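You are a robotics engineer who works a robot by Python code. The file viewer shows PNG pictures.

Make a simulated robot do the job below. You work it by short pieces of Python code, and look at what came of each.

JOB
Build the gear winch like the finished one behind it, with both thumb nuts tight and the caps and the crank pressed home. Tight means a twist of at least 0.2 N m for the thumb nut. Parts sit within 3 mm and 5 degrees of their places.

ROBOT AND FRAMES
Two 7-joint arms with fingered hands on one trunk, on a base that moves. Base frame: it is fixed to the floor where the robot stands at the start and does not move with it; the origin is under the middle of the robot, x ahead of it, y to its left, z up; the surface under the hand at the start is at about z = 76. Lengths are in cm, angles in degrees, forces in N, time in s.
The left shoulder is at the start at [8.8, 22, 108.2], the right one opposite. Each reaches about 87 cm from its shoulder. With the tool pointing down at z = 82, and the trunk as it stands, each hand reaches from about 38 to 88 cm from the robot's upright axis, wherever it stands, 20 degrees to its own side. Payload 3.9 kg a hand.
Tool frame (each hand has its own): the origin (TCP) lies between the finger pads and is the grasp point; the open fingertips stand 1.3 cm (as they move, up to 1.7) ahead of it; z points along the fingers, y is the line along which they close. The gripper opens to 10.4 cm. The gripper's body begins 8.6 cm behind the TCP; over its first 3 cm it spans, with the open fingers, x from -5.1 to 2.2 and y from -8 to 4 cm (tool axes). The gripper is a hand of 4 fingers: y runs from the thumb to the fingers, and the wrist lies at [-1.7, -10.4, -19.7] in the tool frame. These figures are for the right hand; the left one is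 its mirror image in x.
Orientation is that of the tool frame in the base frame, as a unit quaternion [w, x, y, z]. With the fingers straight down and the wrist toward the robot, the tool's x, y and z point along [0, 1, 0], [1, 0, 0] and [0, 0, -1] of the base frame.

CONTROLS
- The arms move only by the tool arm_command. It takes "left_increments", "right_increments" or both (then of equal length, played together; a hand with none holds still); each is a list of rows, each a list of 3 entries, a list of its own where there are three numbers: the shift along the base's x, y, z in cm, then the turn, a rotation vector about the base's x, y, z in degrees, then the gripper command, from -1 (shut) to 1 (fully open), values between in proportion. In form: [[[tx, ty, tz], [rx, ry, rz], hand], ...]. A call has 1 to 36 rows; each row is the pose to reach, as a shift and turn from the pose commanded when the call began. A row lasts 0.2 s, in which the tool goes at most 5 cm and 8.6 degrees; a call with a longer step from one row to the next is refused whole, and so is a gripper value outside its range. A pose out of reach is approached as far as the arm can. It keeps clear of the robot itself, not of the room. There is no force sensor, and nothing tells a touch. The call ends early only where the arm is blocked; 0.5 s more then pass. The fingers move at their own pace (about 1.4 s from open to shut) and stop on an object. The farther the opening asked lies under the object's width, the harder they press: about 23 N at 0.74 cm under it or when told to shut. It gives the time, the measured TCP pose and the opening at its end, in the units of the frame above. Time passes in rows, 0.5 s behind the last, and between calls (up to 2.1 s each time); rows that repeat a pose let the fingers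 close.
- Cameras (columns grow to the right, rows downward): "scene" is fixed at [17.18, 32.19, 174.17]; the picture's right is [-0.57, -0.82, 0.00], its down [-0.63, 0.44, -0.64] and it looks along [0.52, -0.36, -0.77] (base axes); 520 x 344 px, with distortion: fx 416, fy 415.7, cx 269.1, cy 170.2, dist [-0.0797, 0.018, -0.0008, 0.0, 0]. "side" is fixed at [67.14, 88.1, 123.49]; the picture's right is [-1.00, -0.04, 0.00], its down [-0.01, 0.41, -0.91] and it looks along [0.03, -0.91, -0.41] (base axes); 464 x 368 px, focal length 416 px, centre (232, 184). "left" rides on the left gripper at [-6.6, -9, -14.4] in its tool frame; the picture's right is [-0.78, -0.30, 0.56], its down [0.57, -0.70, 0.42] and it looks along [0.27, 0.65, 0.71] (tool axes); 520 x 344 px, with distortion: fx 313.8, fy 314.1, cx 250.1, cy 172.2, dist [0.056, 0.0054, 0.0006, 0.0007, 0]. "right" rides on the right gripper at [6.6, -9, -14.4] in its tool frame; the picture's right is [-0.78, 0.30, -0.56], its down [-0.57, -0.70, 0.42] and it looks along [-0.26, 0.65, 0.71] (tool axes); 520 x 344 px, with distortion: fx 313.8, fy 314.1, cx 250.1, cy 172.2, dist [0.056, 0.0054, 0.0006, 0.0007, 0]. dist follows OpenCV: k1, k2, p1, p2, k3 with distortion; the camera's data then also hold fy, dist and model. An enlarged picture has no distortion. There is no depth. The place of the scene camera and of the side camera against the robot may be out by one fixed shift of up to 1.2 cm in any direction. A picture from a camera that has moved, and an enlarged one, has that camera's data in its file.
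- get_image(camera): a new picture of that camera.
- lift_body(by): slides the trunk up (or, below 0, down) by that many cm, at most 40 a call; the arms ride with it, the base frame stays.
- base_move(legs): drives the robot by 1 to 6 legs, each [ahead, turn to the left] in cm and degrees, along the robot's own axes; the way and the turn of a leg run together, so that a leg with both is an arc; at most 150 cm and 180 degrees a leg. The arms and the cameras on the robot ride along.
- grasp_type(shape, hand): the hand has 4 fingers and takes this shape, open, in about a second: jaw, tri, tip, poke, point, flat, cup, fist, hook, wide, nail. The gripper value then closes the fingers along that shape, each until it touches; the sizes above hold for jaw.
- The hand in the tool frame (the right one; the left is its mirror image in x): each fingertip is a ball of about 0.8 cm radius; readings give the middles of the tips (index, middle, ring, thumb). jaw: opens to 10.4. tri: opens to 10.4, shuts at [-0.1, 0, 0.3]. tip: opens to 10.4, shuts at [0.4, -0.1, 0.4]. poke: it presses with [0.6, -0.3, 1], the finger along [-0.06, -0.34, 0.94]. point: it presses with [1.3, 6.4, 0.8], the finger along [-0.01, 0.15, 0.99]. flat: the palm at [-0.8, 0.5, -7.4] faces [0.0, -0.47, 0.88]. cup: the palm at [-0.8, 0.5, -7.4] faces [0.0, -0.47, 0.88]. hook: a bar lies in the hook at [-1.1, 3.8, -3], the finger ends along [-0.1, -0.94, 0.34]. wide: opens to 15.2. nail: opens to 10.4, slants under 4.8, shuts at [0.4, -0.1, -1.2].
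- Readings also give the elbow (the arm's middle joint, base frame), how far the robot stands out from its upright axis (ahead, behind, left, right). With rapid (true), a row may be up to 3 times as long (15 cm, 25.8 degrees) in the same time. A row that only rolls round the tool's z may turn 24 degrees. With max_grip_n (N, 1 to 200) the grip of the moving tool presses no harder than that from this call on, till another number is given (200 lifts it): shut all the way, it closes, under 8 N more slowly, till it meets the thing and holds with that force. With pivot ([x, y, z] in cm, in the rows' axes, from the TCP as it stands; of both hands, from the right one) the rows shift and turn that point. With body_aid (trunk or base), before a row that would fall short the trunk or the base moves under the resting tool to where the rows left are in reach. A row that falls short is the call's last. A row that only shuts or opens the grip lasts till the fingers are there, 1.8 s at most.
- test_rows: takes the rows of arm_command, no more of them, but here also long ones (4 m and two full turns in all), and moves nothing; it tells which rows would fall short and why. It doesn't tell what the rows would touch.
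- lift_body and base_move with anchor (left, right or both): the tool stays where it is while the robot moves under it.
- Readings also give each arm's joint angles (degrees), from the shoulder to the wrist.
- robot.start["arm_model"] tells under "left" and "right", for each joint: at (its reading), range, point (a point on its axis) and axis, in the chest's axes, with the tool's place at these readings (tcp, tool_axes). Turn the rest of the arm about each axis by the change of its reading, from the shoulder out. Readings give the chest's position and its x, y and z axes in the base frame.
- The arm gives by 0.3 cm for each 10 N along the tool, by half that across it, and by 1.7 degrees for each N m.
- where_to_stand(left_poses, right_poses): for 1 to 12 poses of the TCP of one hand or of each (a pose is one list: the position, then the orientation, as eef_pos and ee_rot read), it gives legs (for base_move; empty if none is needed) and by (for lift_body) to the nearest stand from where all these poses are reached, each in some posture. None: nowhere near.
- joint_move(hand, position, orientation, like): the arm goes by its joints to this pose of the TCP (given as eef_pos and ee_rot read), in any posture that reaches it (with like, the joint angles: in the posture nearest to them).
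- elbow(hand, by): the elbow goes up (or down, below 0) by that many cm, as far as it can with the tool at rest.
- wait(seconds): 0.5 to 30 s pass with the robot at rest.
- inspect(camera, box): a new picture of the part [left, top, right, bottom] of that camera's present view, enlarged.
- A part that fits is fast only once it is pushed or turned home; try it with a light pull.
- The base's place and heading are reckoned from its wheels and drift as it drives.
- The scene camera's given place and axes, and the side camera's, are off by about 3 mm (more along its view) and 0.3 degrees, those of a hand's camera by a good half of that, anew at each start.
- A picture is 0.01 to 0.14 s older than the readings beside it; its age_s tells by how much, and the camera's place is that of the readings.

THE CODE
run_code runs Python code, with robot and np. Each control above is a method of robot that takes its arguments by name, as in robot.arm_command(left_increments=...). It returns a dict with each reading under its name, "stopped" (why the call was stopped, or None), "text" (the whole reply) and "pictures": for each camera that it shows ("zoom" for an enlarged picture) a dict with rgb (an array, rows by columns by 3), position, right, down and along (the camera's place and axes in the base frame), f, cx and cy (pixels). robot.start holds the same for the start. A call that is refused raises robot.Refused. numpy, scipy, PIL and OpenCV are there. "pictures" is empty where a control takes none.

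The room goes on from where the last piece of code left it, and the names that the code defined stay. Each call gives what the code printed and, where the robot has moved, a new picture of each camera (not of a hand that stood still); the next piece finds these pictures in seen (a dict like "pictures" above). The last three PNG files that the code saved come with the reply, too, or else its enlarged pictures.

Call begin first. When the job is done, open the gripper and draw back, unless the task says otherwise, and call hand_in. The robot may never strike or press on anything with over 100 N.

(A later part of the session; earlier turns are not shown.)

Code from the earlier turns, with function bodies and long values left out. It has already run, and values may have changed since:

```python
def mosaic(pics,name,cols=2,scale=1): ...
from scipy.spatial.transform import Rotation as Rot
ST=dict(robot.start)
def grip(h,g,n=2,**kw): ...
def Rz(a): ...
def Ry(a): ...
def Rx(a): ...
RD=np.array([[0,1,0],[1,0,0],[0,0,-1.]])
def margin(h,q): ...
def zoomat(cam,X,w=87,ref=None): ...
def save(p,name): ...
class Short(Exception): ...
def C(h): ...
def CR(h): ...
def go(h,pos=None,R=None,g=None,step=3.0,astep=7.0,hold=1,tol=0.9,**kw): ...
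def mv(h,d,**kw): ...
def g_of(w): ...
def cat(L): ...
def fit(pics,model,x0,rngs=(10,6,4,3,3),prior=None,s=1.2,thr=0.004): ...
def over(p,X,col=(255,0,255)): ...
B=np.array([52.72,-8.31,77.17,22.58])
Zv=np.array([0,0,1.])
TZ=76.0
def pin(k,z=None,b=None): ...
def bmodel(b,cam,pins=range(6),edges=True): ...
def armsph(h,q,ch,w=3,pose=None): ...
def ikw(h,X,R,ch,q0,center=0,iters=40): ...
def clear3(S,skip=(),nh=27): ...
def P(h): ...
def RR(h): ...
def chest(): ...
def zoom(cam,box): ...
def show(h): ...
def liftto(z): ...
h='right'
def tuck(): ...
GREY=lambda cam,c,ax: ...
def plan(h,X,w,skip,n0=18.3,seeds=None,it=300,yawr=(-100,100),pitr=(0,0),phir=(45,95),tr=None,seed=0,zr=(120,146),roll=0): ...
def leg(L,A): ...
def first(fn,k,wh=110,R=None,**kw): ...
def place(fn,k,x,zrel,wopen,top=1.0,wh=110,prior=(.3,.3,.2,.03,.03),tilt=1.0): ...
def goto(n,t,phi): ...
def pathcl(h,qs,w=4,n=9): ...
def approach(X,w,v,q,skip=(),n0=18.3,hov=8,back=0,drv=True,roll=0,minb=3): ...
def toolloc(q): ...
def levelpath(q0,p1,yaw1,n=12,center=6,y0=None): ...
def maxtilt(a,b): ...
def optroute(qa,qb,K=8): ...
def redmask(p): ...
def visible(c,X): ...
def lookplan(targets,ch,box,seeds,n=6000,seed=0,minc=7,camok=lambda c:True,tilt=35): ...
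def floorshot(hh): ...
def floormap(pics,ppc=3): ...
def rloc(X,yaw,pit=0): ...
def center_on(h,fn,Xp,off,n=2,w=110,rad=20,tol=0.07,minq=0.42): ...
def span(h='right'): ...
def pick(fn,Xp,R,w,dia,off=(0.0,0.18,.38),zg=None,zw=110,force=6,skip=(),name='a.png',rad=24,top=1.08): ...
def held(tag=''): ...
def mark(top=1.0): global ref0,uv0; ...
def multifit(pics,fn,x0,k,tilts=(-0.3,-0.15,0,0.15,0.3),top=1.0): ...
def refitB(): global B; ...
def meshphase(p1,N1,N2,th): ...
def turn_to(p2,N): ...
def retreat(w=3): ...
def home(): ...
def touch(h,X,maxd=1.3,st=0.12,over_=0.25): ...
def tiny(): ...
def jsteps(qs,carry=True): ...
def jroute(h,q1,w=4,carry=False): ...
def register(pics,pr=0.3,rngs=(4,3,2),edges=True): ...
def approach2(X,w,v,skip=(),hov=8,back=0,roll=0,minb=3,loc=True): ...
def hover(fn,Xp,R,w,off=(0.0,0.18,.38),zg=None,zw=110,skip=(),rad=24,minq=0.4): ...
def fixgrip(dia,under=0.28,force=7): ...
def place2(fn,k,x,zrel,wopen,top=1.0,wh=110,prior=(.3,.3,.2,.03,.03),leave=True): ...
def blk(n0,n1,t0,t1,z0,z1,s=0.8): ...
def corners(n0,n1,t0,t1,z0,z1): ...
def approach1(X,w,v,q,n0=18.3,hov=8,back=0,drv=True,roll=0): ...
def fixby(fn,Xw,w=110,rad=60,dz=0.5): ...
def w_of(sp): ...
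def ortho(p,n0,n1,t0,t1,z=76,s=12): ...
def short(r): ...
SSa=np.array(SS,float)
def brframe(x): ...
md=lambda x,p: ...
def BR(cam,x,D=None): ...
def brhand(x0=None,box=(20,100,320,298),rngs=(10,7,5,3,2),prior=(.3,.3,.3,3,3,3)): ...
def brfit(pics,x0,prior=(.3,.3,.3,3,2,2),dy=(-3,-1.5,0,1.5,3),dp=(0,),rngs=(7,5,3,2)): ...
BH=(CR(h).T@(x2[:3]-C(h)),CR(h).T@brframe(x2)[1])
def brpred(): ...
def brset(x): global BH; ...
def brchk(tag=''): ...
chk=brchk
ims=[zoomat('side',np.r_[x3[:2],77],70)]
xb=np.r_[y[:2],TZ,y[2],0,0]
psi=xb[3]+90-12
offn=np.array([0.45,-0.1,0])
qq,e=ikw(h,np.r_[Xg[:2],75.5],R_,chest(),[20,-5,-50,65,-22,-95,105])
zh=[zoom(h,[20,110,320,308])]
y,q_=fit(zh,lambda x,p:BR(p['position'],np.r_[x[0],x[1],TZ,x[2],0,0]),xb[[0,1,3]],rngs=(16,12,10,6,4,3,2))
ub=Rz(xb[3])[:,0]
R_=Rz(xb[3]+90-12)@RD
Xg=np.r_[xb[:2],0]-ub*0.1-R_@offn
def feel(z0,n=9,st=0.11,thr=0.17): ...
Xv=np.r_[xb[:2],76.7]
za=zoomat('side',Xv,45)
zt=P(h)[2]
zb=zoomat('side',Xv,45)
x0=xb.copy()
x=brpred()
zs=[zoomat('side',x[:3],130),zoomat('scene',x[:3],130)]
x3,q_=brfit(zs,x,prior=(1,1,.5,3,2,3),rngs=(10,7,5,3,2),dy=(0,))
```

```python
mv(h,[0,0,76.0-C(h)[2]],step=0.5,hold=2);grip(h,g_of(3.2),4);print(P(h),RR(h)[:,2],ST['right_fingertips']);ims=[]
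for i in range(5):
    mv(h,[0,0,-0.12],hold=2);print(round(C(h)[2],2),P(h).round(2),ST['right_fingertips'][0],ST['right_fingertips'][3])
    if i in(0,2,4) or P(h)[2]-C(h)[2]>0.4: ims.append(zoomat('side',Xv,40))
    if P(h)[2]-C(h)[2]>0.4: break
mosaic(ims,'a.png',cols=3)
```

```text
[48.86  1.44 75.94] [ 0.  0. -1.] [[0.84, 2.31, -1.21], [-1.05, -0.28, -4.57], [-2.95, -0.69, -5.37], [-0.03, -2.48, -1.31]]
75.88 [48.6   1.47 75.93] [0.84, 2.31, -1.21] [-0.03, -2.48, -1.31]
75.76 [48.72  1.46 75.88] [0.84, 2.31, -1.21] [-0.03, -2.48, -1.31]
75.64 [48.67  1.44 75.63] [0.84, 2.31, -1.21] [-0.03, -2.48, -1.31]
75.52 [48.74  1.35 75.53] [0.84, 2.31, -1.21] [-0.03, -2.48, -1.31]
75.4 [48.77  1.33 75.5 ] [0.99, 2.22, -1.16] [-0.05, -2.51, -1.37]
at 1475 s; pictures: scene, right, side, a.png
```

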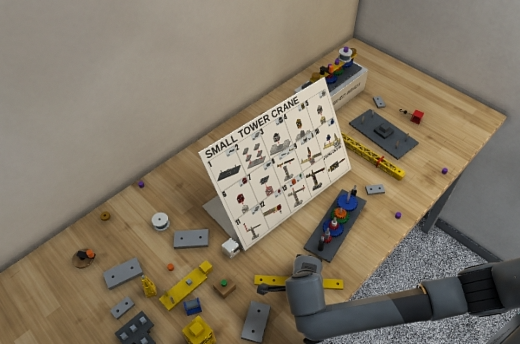

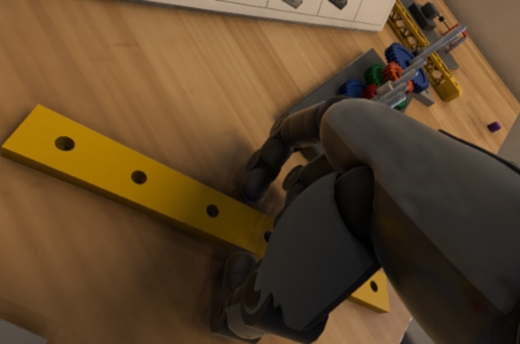

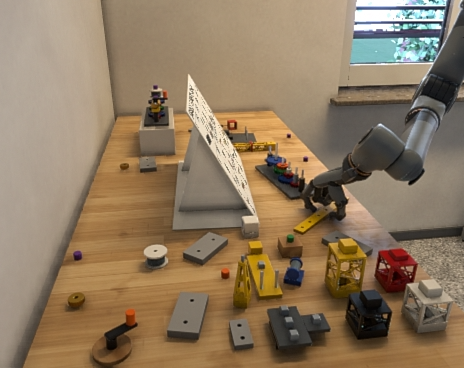

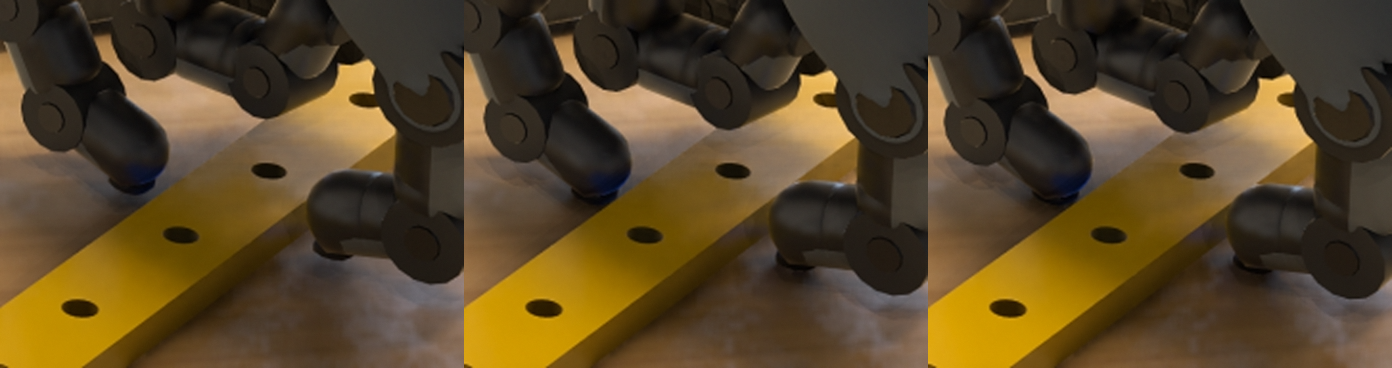

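```python
mv(h,[0,0,-0.06],hold=1);zt=75.52
zh=[zoom(h,[20,100,320,298])]
y,q_=fit(zh,lambda x,p:BR(p['position'],np.r_[x[0],x[1],TZ,x[2],0,0]),xb[[0,1,3]],rngs=(16,12,10,6,4,3,2));print(y-xb[[0,1,3]],q_);xb[[0,1,3]]=y
grip(h,g_of(1.72),6,max_grip_n=8);print(P(h),ST['right_opening'],ST['right_fingertips'])
zb=zoomat('side',Xv,45)
mv(h,[0,0,2.2],step=0.5,hold=3);print(P(h),ST['right_opening'],ST['right_fingertips'])
x0=xb.copy();x0[2]+=C(h)[2]-zt;brset(x0);chk()
x=brpred();zs=[zoomat('side',x[:3],130),zoomat('scene',x[:3],130)]
x3,q_=brfit(zs,x,prior=(1,1,.5,3,2,3),rngs=(10,7,5,3,2),dy=(0,));print(x3,x3-x,q_,BH)
mosaic([zb,zoomat('side',Xv+Zv*1.8,45),brchk.o]+[over(p,BR(p['position'],x3)[0]) for p in zs],'a.png',cols=3)
```

```text
[ 0.06  0.13 -1.95] [111]
[48.74  1.34 75.54] 2.04 [[0.88, 1.61, -1.12], [-1.16, -0.33, -5.47], [-3.02, -0.57, -6.3], [0.0, -1.91, -1.4]]
[48.91  1.31 77.45] 1.96 [[0.88, 1.61, -1.12], [-1.16, -0.21, -5.71], [-2.97, -0.47, -6.43], [-0.01, -1.85, -1.3]]
   [-0.2 -0.3  0.1  2.6 -0.8 -1.8] [105] 1.96;[  48.73    1.54   77.89 -125.73    0.37   -1.23] [-0.05  0.06 -0.19  0.74  1.17  0.55] [161, 95] (array([ 0.16, -0.06, -0.54]), array([[-0.98,  0.22, -0.01],
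       [ 0.22,  0.98,  0.03],
       [ 0.01,  0.03, -1.  ]]))
at 1479 s; pictures: scene, right, side, a.png
```

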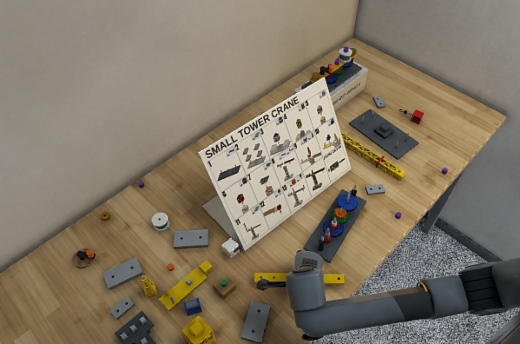

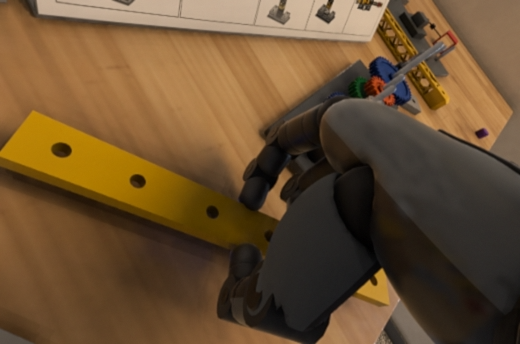

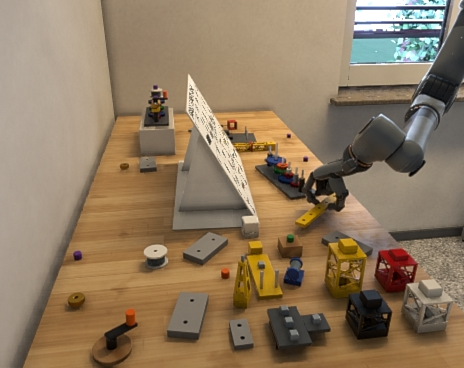

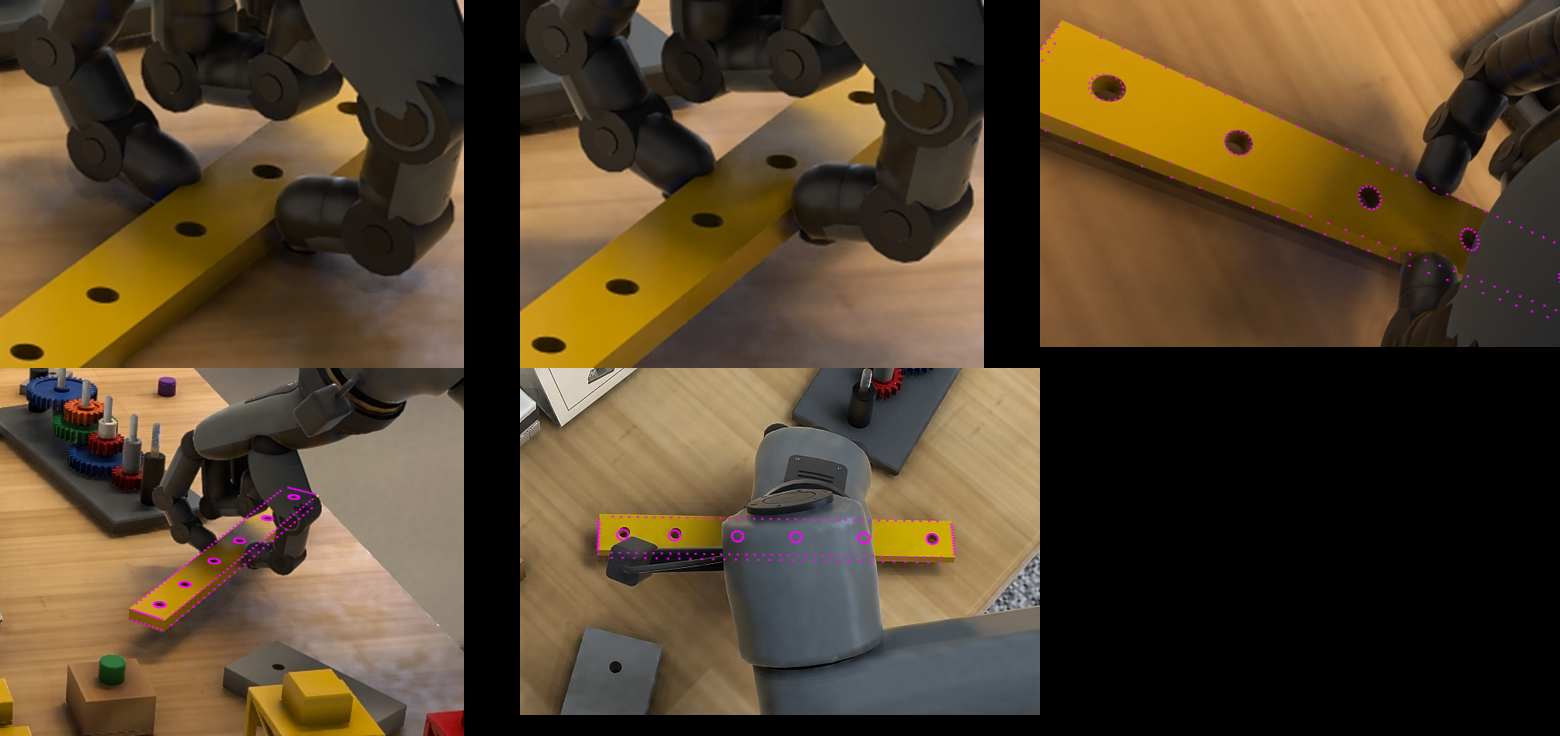

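```python
HB=B[3]-90;UB=Rz(HB)[:,0];VB=Rz(HB)[:,1];CB=pin(0,0)+UB*9.55
def brgo(z,dx=np.zeros(3),head=None,slope=0,roll=0,step=1.5,astep=3,hold=2):
    Rb=Rz(HB if head is None else head)@Ry(-slope)@Rx(roll);Rn=Rb@BH[1].T;go(h,CB+Zv*z+dx-Rn@BH[0],Rn,step=step,astep=astep,hold=hold)
def brrep(x):
    c,R=brframe(x);E=[c+R[:,0]*(s-9.55)-pin(k,0) for k,s in enumerate(SSa)]
    print('  along',round(float(E[4]@UB),2),'lat P1,A4,P2',[round(float(E[k]@VB),2) for k in(0,4,5)],'z P1,A4,P2',[round(float(E[k][2]),2) for k in(0,4,5)],'head',round(x[3]-HB,2),'roll',round(x[5],1))
def brmeas(hand=False,dy=(-1,0,1),prior=(.5,.5,.4,3,2,3),rngs=(7,5,3,2),show_=True):
    x0=brpred();c=x0[:3];pics=[]
    for cam,w,cs in(('side',62,(0,)),('scene',70,(-5,5))):
        for s in cs: pics.append(register([zoomat(cam,c+UB*s-Zv*1.0,w)],0.03,(4,3,2),False)[0][0])
    x,q_=brfit(pics,x0,prior=prior,dy=dy,rngs=rngs);print(q_,end='');brrep(x);brset(x)
    if show_: mosaic([over(p,cat([BR(p['position'],x),bmodel(B,p['position'])])[0]) for p in pics]+[zoom(h,[20,100,320,298])],'a.png',cols=2,scale=1.4)
    return x,pics
go(h,np.r_[C(h)[:2],89],step=1.5,astep=3);chk()
Rb=Rz(HB);Rn=Rb@BH[1].T;go(h,[50,-8,89],Rn,step=1.5,astep=3);chk();liftto(129);brgo(11.5);chk();brgo(9.6);show(h)
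x,pics=brmeas(rngs=(14,10,7,5,3,2))
```

```text
[-0.  -0.   0.  -0.6  1.2  0.2] [101] 1.96;   [ 0.  -0.  -0.   0.   0.1 -0.3] [104] 1.95;   [ 0.   0.1 -0.1 -1.2 -1.3  0.5] [93] 1.94;right [ 56.44 -17.14  86.48] nt [ 52.26 -27.35] open 1.94 J [19, 44, -48, 105, 16, -54, 46]
[137, 104, 62]  along -0.31 lat P1,A4,P2 [-0.01, 0.04, 0.05] z P1,A4,P2 [9.38, 9.75, 9.85] head 0.16 roll 2.6
at 1490 s; pictures: scene, right, left, side, a.png
```

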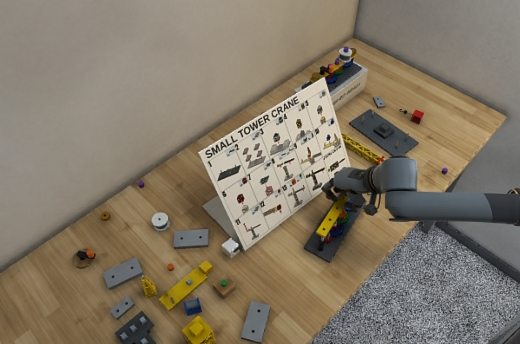

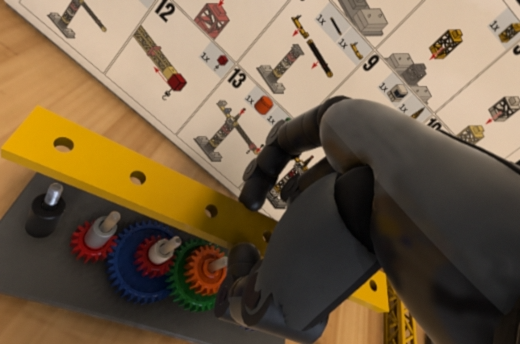

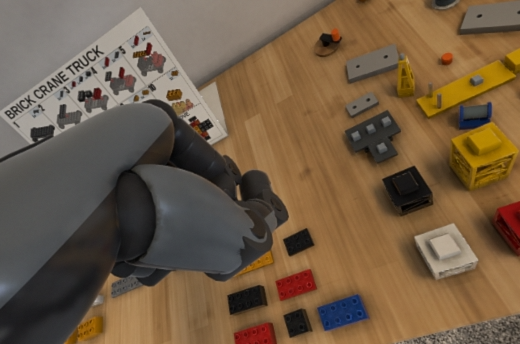

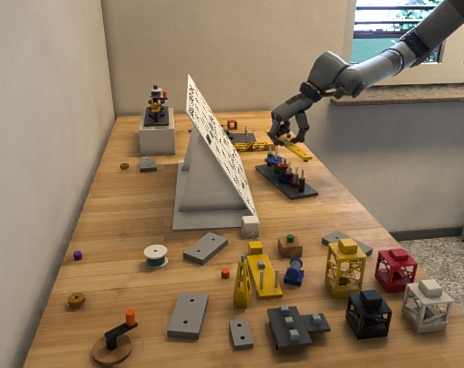

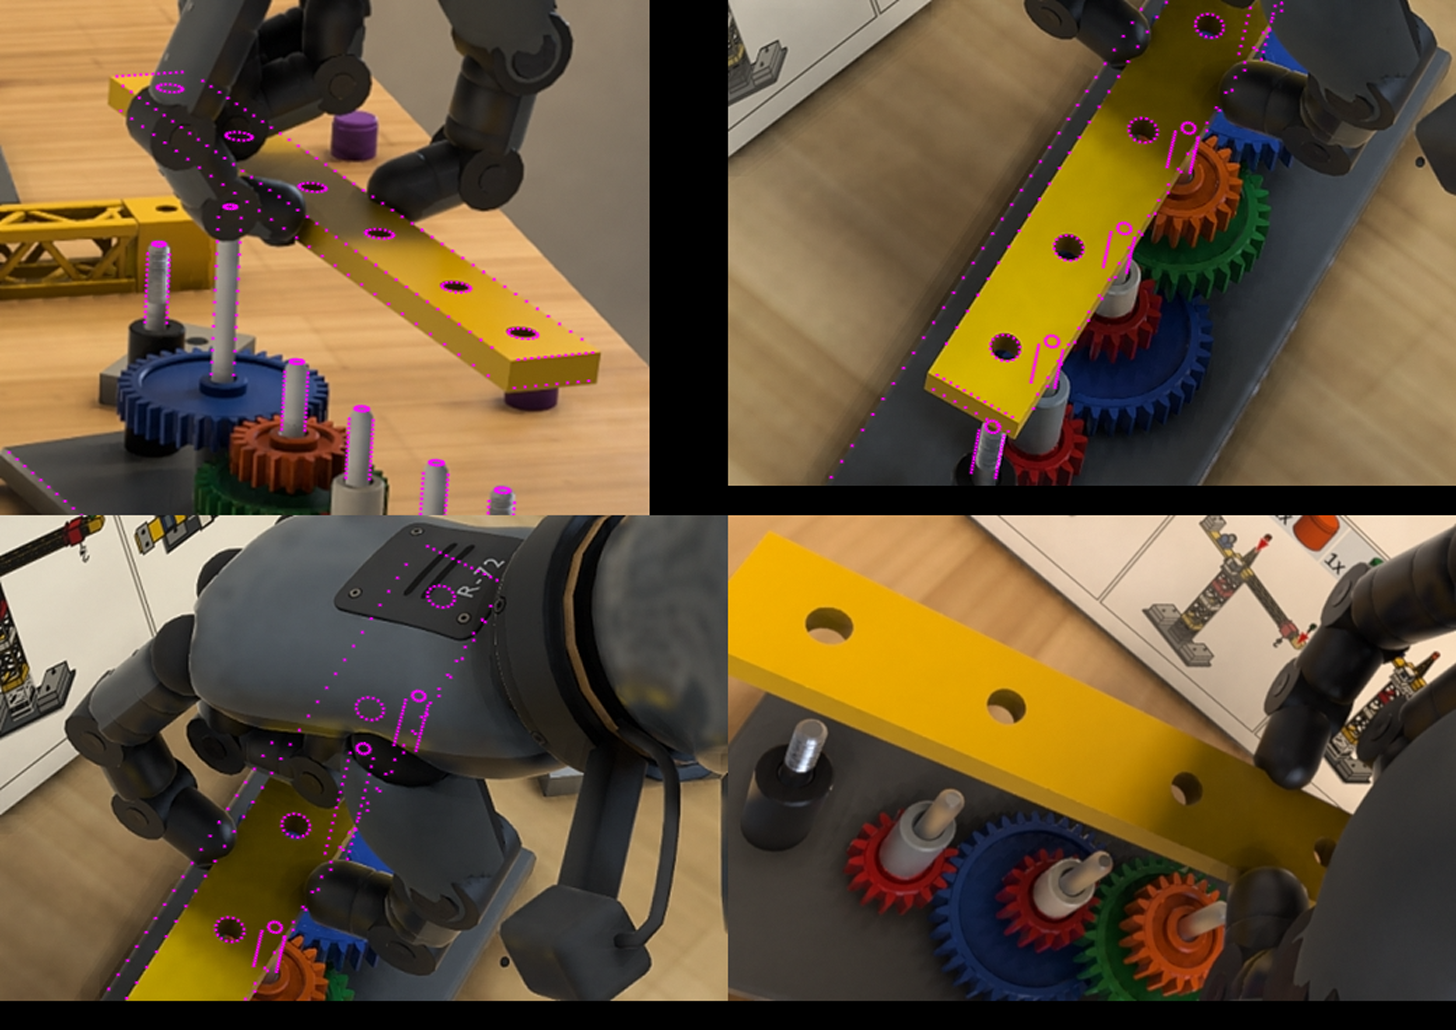

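```python
def brmeas(hand=True,dy=(-.7,0,.7),prior=(.5,.5,.4,3,2,3),rngs=(6,4,3,2),show_=True):
    x0=brpred();c=x0[:3];pics=[]
    for cam,w,s in(('side',62,0),('scene',66,-4.5)):
        pics.append(register([zoomat(cam,c+UB*s-Zv*0.7,w)],0.03,(4,3,2),False)[0][0])
    x,q_=brfit(pics,x0,prior=prior,dy=dy,rngs=rngs);print('fixed',q_,end='');brrep(x)
    zh,d,qq=register([zoom(h,[20,100,300,285])]);pics+=zh
    if hand:
        x,q_=fit(pics,lambda x,p:BR(p['position'],x),x,rngs=(7,5,3,2),prior=prior);print('all',q_,d.round(2),qq,end='');brrep(x)
    brset(x)
    if show_: mosaic([over(p,cat([BR(p['position'],x),bmodel(B,p['position'])])[0]) for p in pics],'a.png',cols=2,scale=1.4)
    return x,pics
brgo(8.95);x,pics=brmeas()
```

```text
fixed [143, 112]  along 0.12 lat P1,A4,P2 [-0.3, 0.12, 0.23] z P1,A4,P2 [8.88, 8.91, 8.91] head 1.61 roll 0.8
all [141, 110, 53] [ 0.04 -0.16 -0.12] [106]  along 0.11 lat P1,A4,P2 [-0.29, 0.12, 0.23] z P1,A4,P2 [8.88, 8.91, 8.92] head 1.59 roll 0.9
at 1491 s; pictures: scene, right, side, a.png
```

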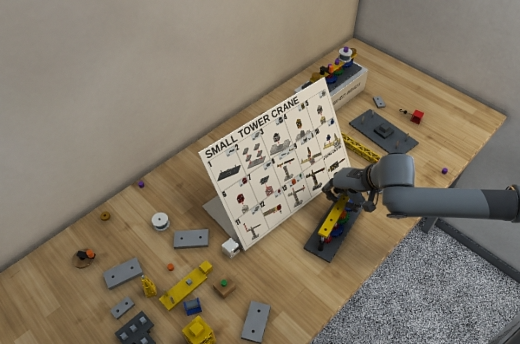

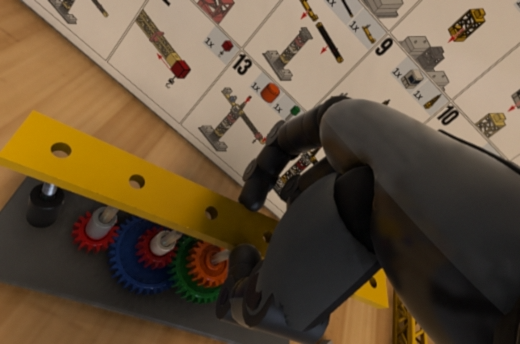

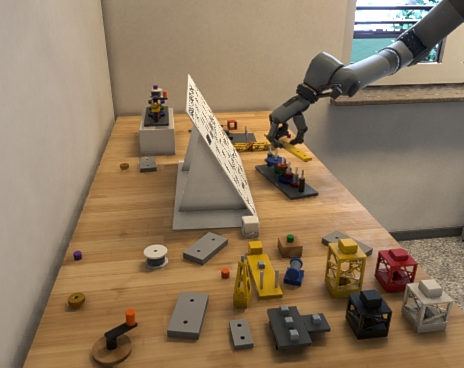

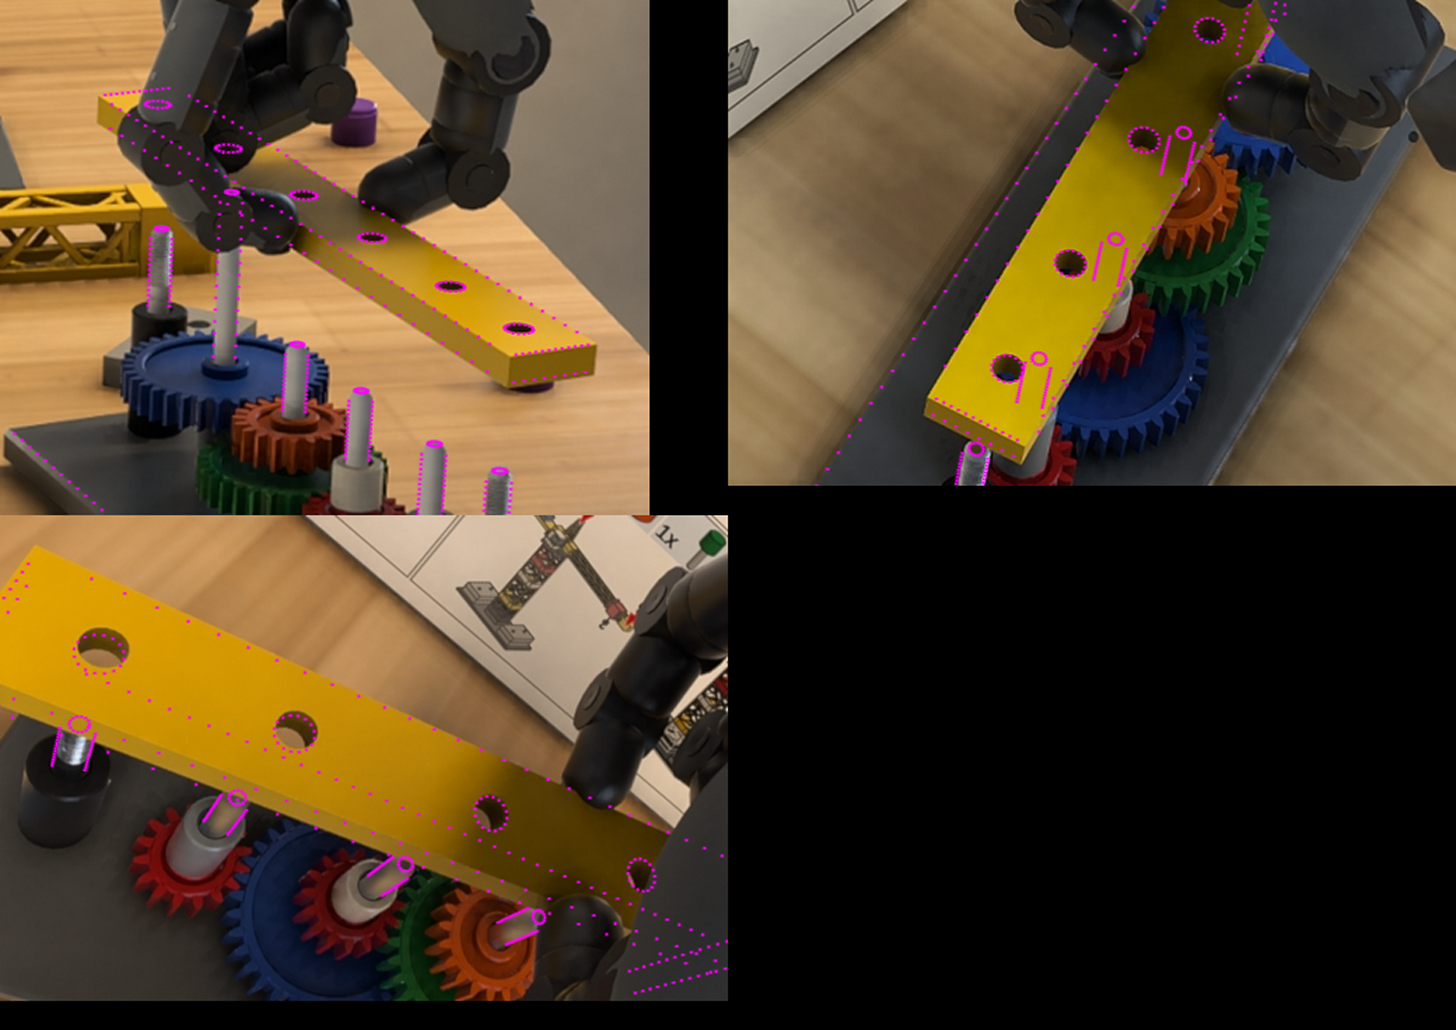

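```python
def brerr(x):
    c,R=brframe(x);E=np.array([c+R[:,0]*(s-9.55)-pin(k,0) for k,s in enumerate(SSa)]);return np.c_[E@UB,E@VB,E[:,2]]
def brnudge(da=0,dl=0,dz=0,dh=0,ds=0,about=4,n=4):
    x=brpred();c,R=brframe(x);piv=c+R[:,0]*(SSa[about]-9.55)
    Rd=Rz(dh)@Rot.from_rotvec(-VB*np.radians(ds)).as_matrix();p=piv+Rd@(C(h)-piv)+UB*da+VB*dl+Zv*dz
    d=np.linalg.norm(p-C(h));go(h,p,Rd@CR(h),step=max(d/n,0.03),astep=max(np.hypot(dh,ds)/n,0.2),hold=2)
for i in range(4):
    E=brerr(x);dh=-(x[3]-HB)
    if np.hypot(*E[4,:2])<0.07 and abs(dh)<0.8 and i>0: break
    brnudge(-0.8*E[4,0],-0.8*E[4,1],8.75-E[4,2],0.8*dh if abs(dh)>0.5 else 0);x,pics=brmeas(hand=False)
```

```text
fixed [141, 117]  along 0.05 lat P1,A4,P2 [0.0, 0.03, 0.04] z P1,A4,P2 [8.66, 8.69, 8.7] head 0.1 roll 0.7
at 1493 s; pictures: scene, side, a.png
```

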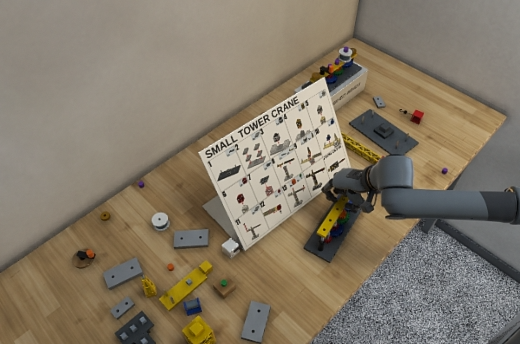

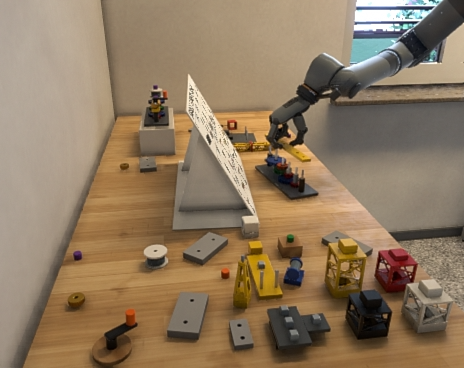

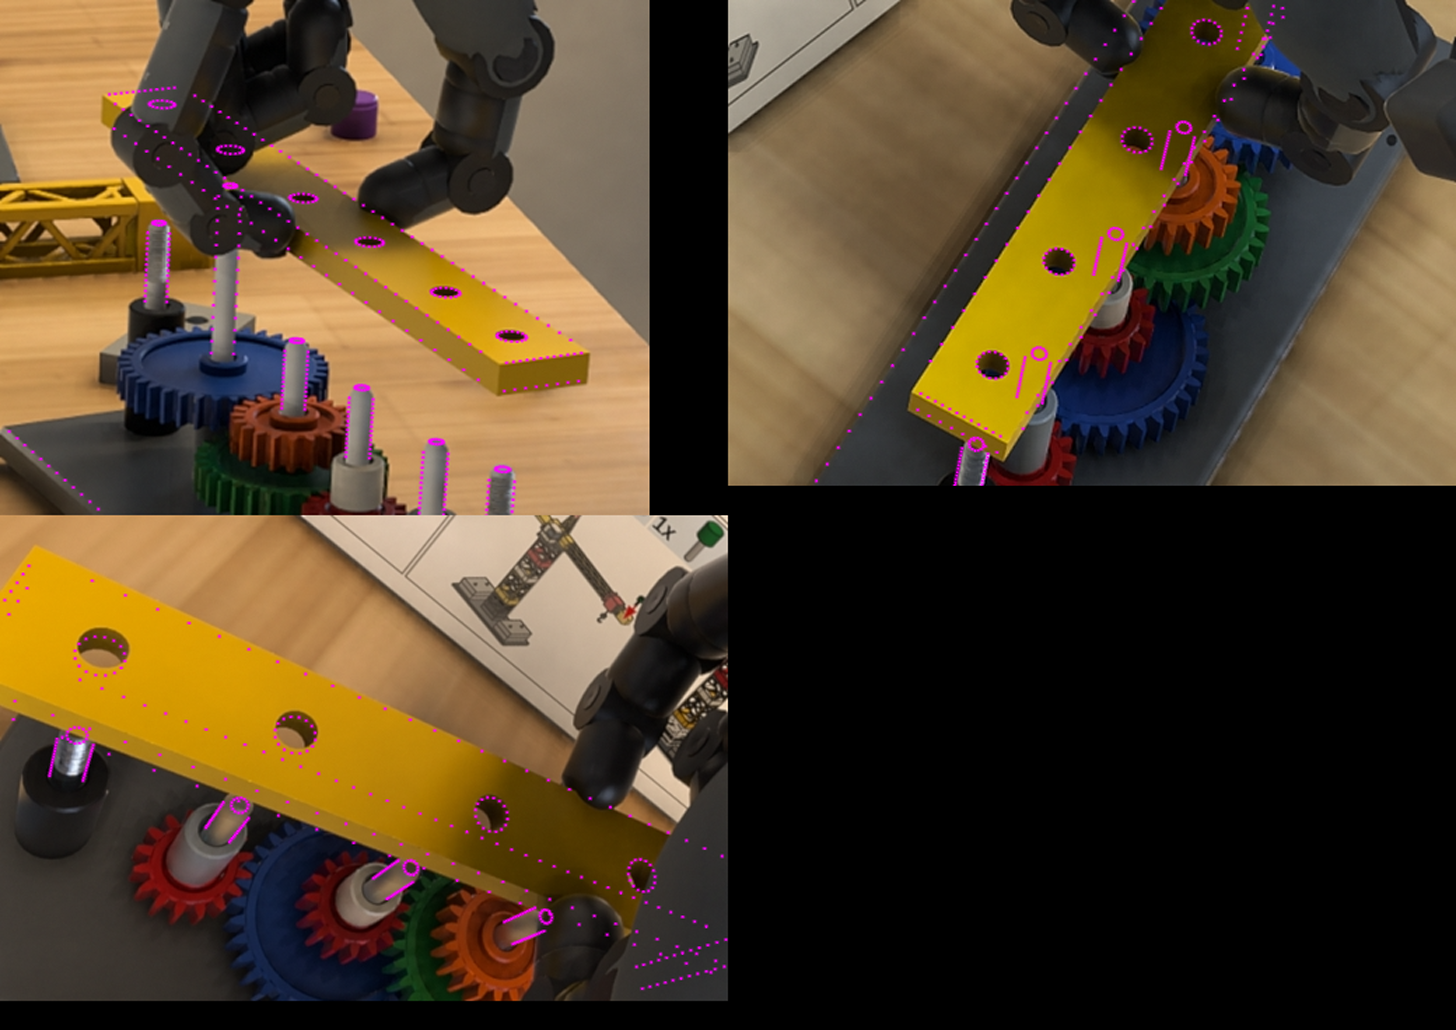

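```python
def brdown(steps,hand=False):
    global x,pics
    for d in steps:
        z0=brerr(x)[:,2]-d;mv(h,[0,0,-d],step=0.15 if d<0.7 else 0.3,hold=2);x,pics=brmeas(hand=hand);E=brerr(x)
        if np.abs(E[:,2]-z0).max()>0.3 or abs(x[4])>2.5: raise Short('bridge resists')
brdown((0.5,0.4,0.6))
```

```text
fixed [142, 117]  along 0.03 lat P1,A4,P2 [0.05, 0.1, 0.12] z P1,A4,P2 [8.15, 8.28, 8.32] head 0.19 roll 0.7
fixed [76, 85]  along 0.0 lat P1,A4,P2 [-0.14, 0.15, 0.23] z P1,A4,P2 [7.61, 7.74, 7.78] head 1.12 roll -0.4
fixed [143, 110]  along 0.06 lat P1,A4,P2 [0.09, 0.03, 0.02] z P1,A4,P2 [6.72, 7.38, 7.56] head -0.22 roll -1.6
Traceback (most recent call last):
  File "code182", line 6, in <module>
    brdown((0.5,0.4,0.6))
    ~~~~~~^^^^^^^^^^^^^^^
  File "code182", line 5, in brdown
    if np.abs(E[:,2]-z0).max()>0.3 or abs(x[4])>2.5: raise Short('bridge resists')
                                                     ^^^^^^^^^^^^^^^^^^^^^^^^^^^^^
Short: bridge resists
at 1497 s; pictures: scene, right, side, a.png
```

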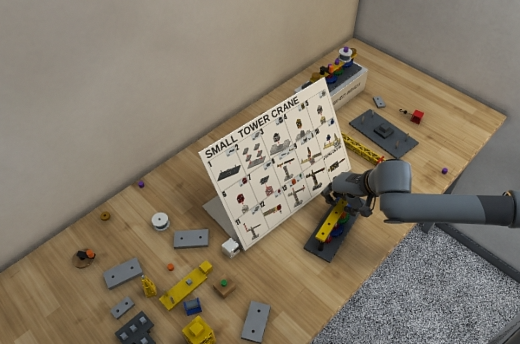

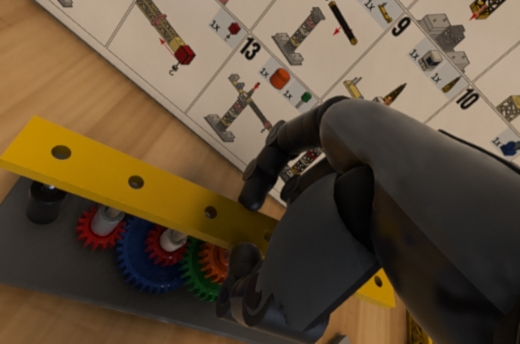

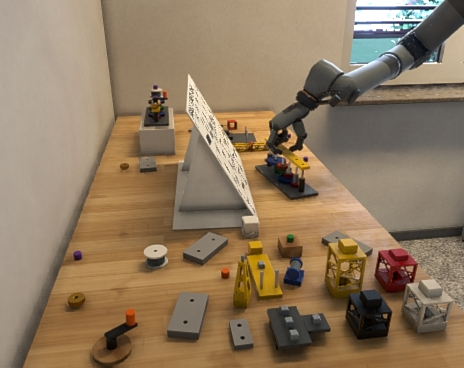

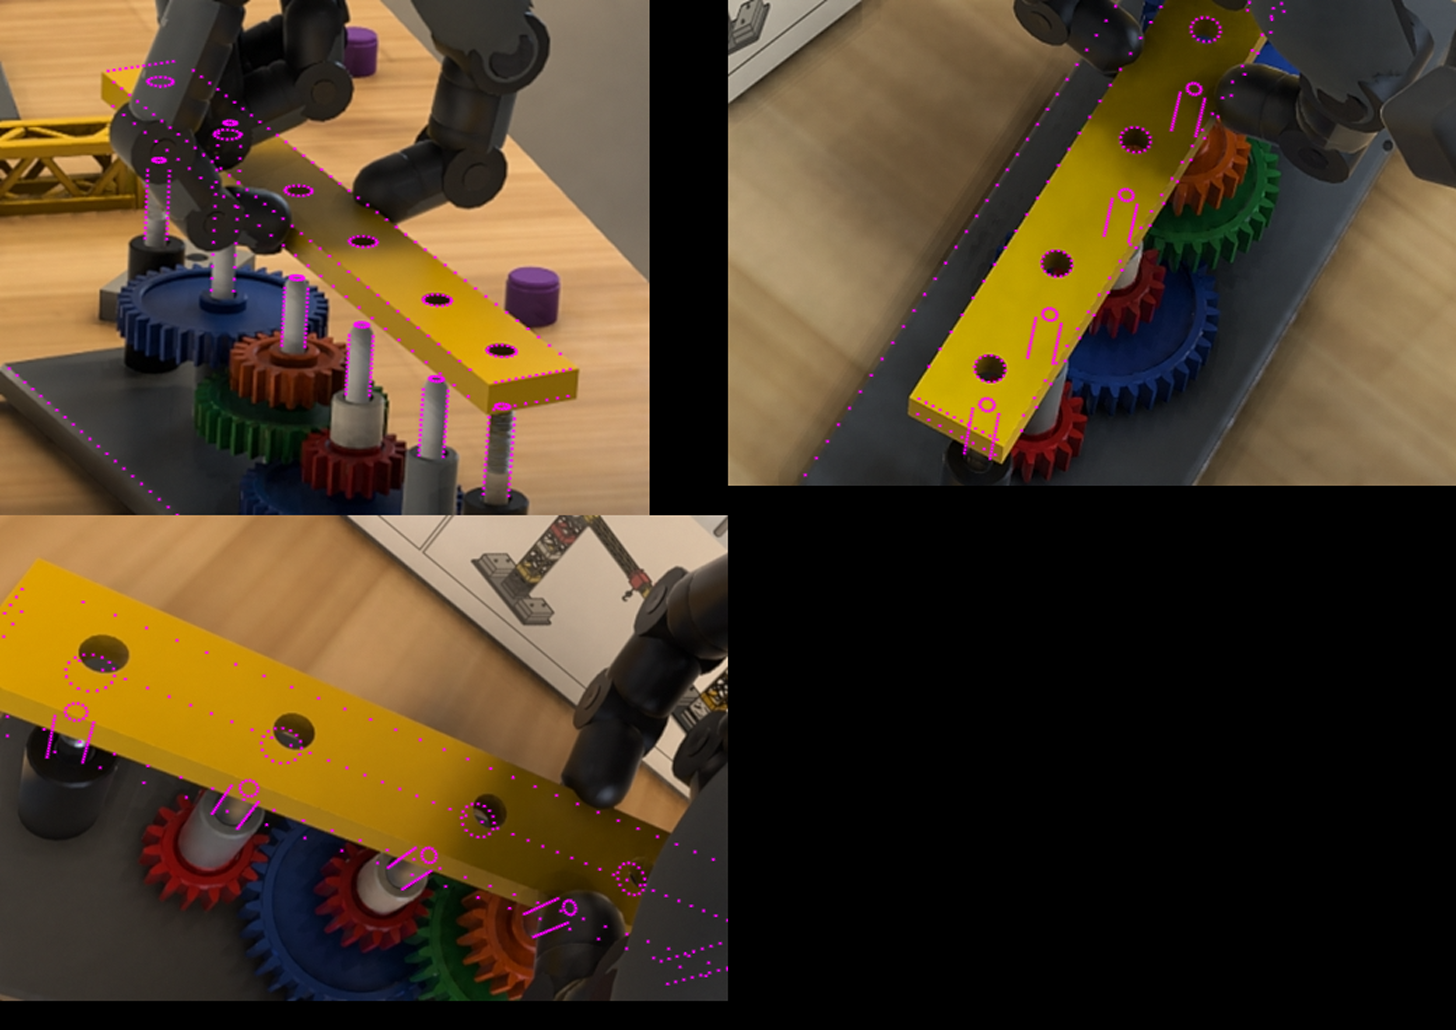

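```python
mv(h,-VB*0.02-UB*0.02+[0,0,-0.35],step=0.12,hold=2);x,pics=brmeas(hand=False)
```

```text
fixed [148, 110]  along 0.06 lat P1,A4,P2 [0.13, 0.05, 0.03] z P1,A4,P2 [6.1, 7.19, 7.49] head -0.28 roll -0.3
at 1498 s; pictures: scene, right, side, a.png
```

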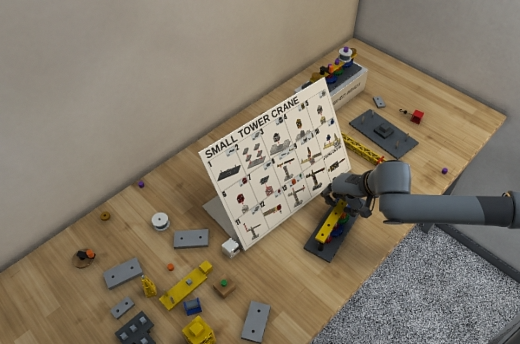

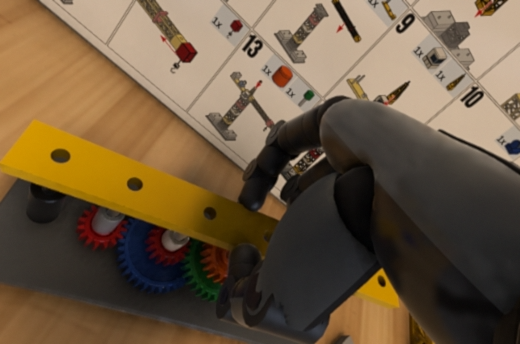

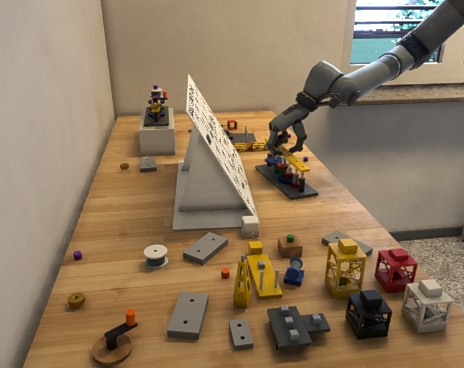

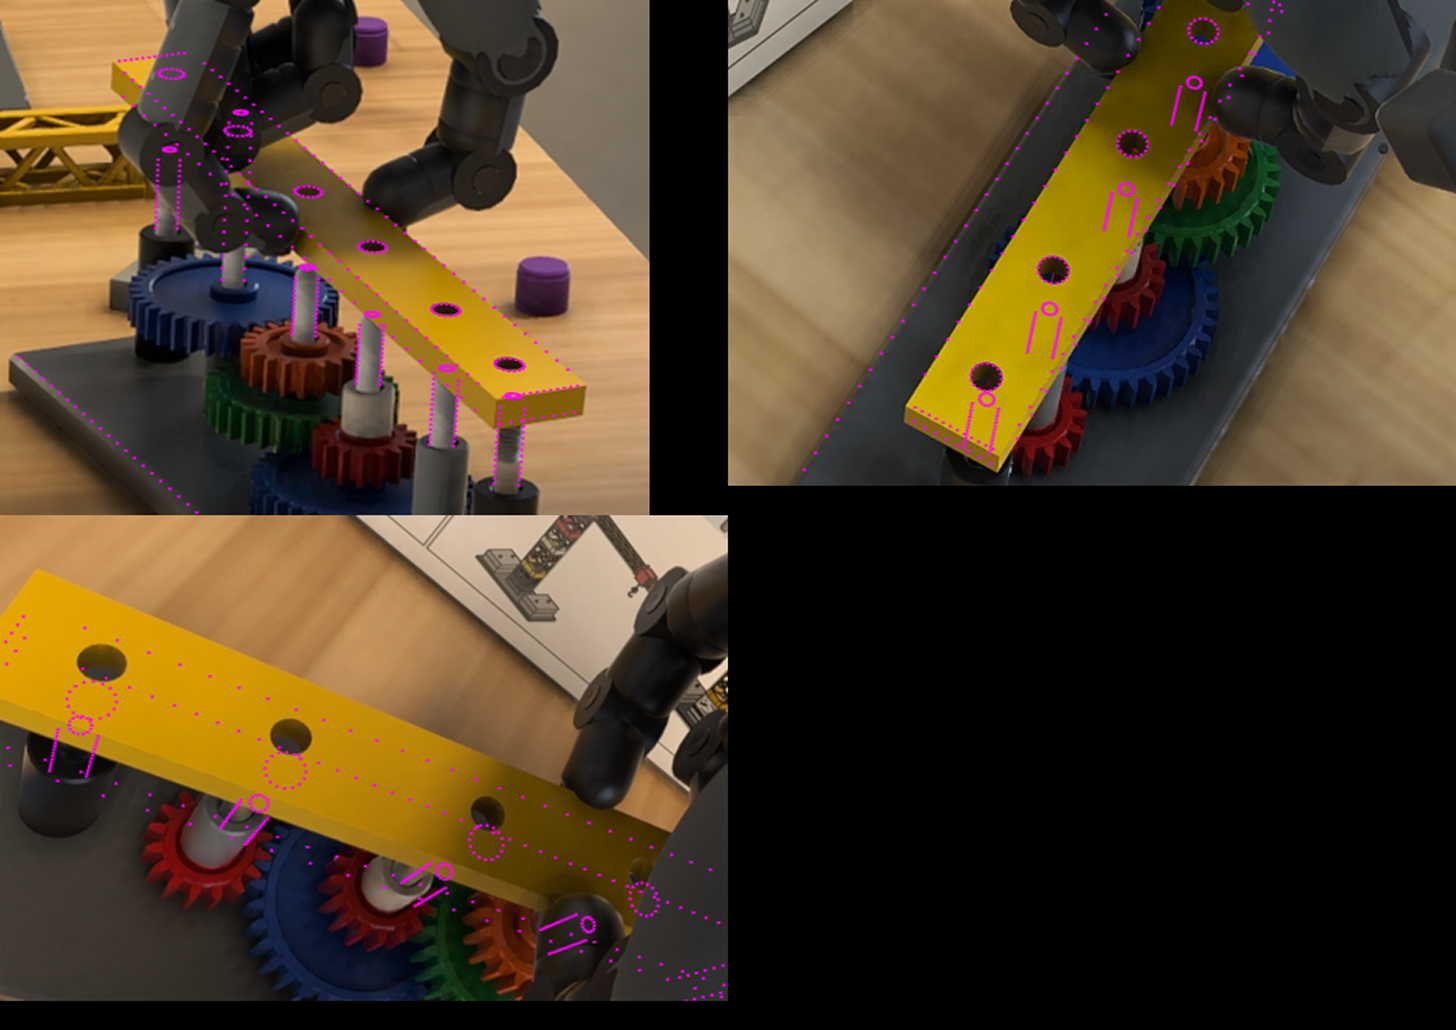

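```python
mv(h,-VB*0.08-UB*0.06,step=0.04,hold=2);x,pics=brmeas(hand=False)
if abs(brerr(x)[0,1])<0.12:
    mv(h,[0,0,-0.25],step=0.08,hold=2);x,pics=brmeas(hand=False)
```

```text
fixed [148, 108]  along 0.05 lat P1,A4,P2 [-0.06, 0.06, 0.09] z P1,A4,P2 [6.35, 7.12, 7.34] head 0.45 roll -0.3
fixed [152, 113]  along 0.06 lat P1,A4,P2 [-0.13, 0.04, 0.08] z P1,A4,P2 [6.07, 6.85, 7.07] head 0.63 roll -0.3
at 1500 s; pictures: scene, side, a.png
```

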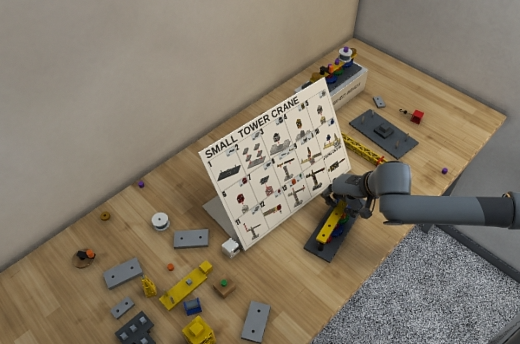

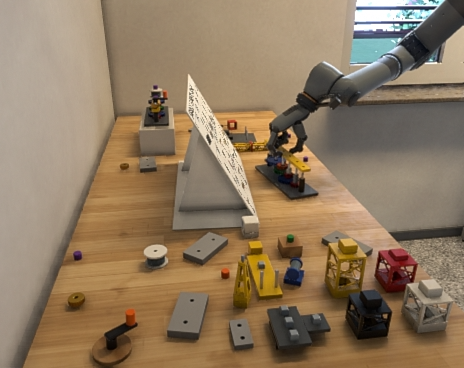

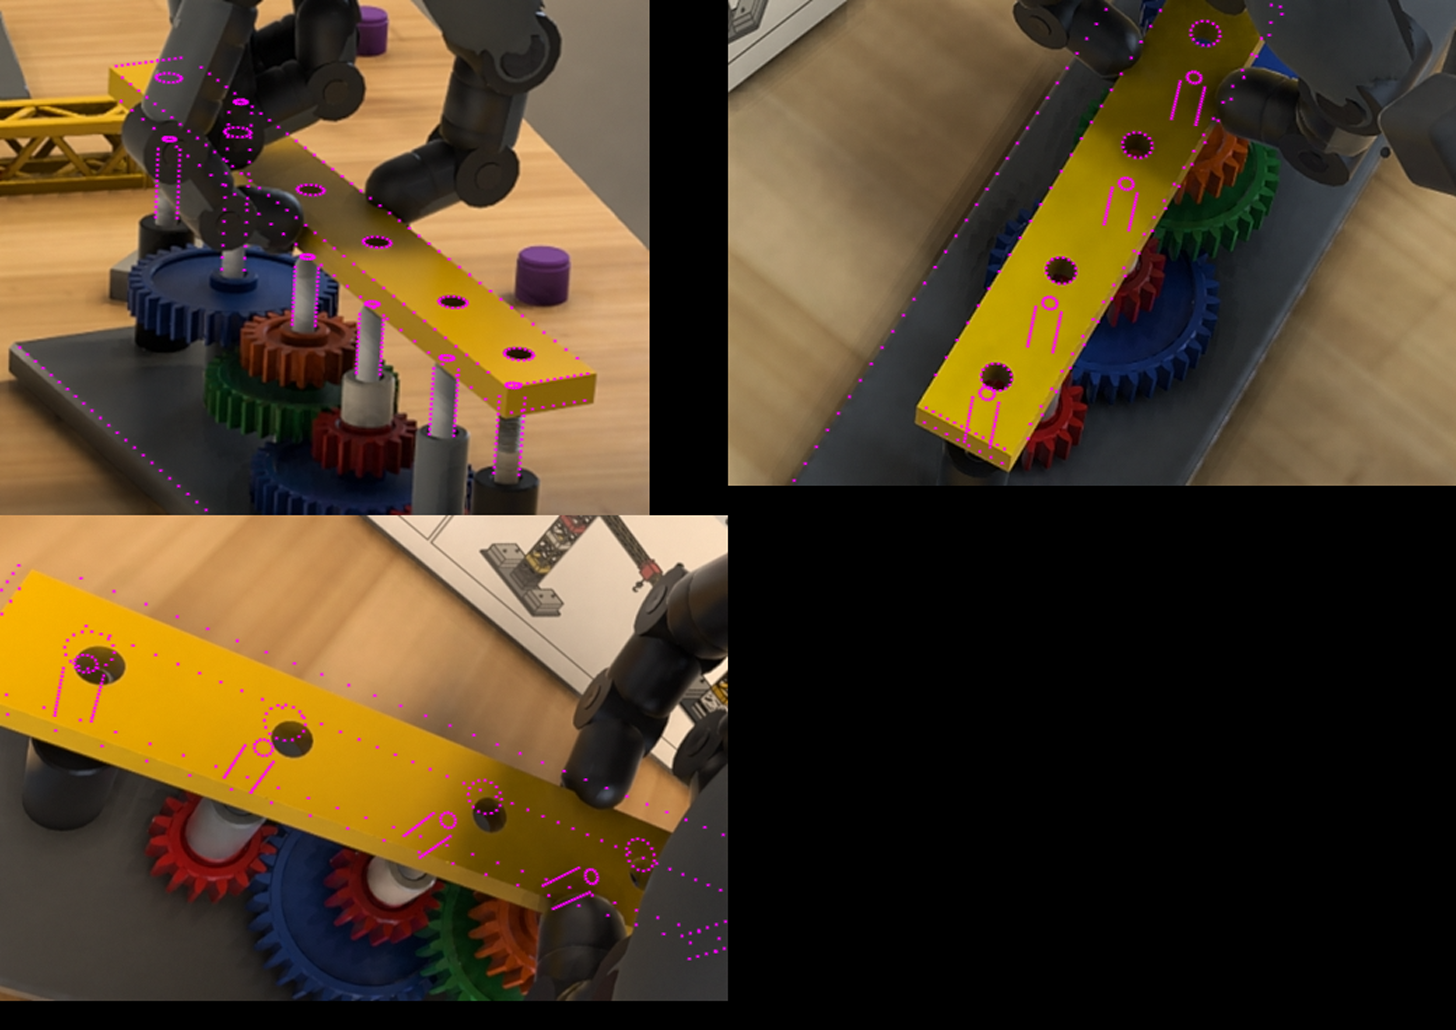

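```python
mv(h,VB*0.035,step=0.02,hold=2);x,pics=brmeas(hand=False,show_=False)
mv(h,[0,0,-0.3],step=0.08,hold=2);x,pics=brmeas(hand=False)
```

```text
fixed [148, 112]  along 0.06 lat P1,A4,P2 [-0.13, 0.05, 0.1] z P1,A4,P2 [6.07, 6.8, 7.0] head 0.69 roll -0.1
fixed [150, 115]  along 0.07 lat P1,A4,P2 [-0.07, -0.06, -0.06] z P1,A4,P2 [5.82, 6.59, 6.81] head 0.03 roll 0.1
at 1503 s; pictures: scene, side, a.png
```

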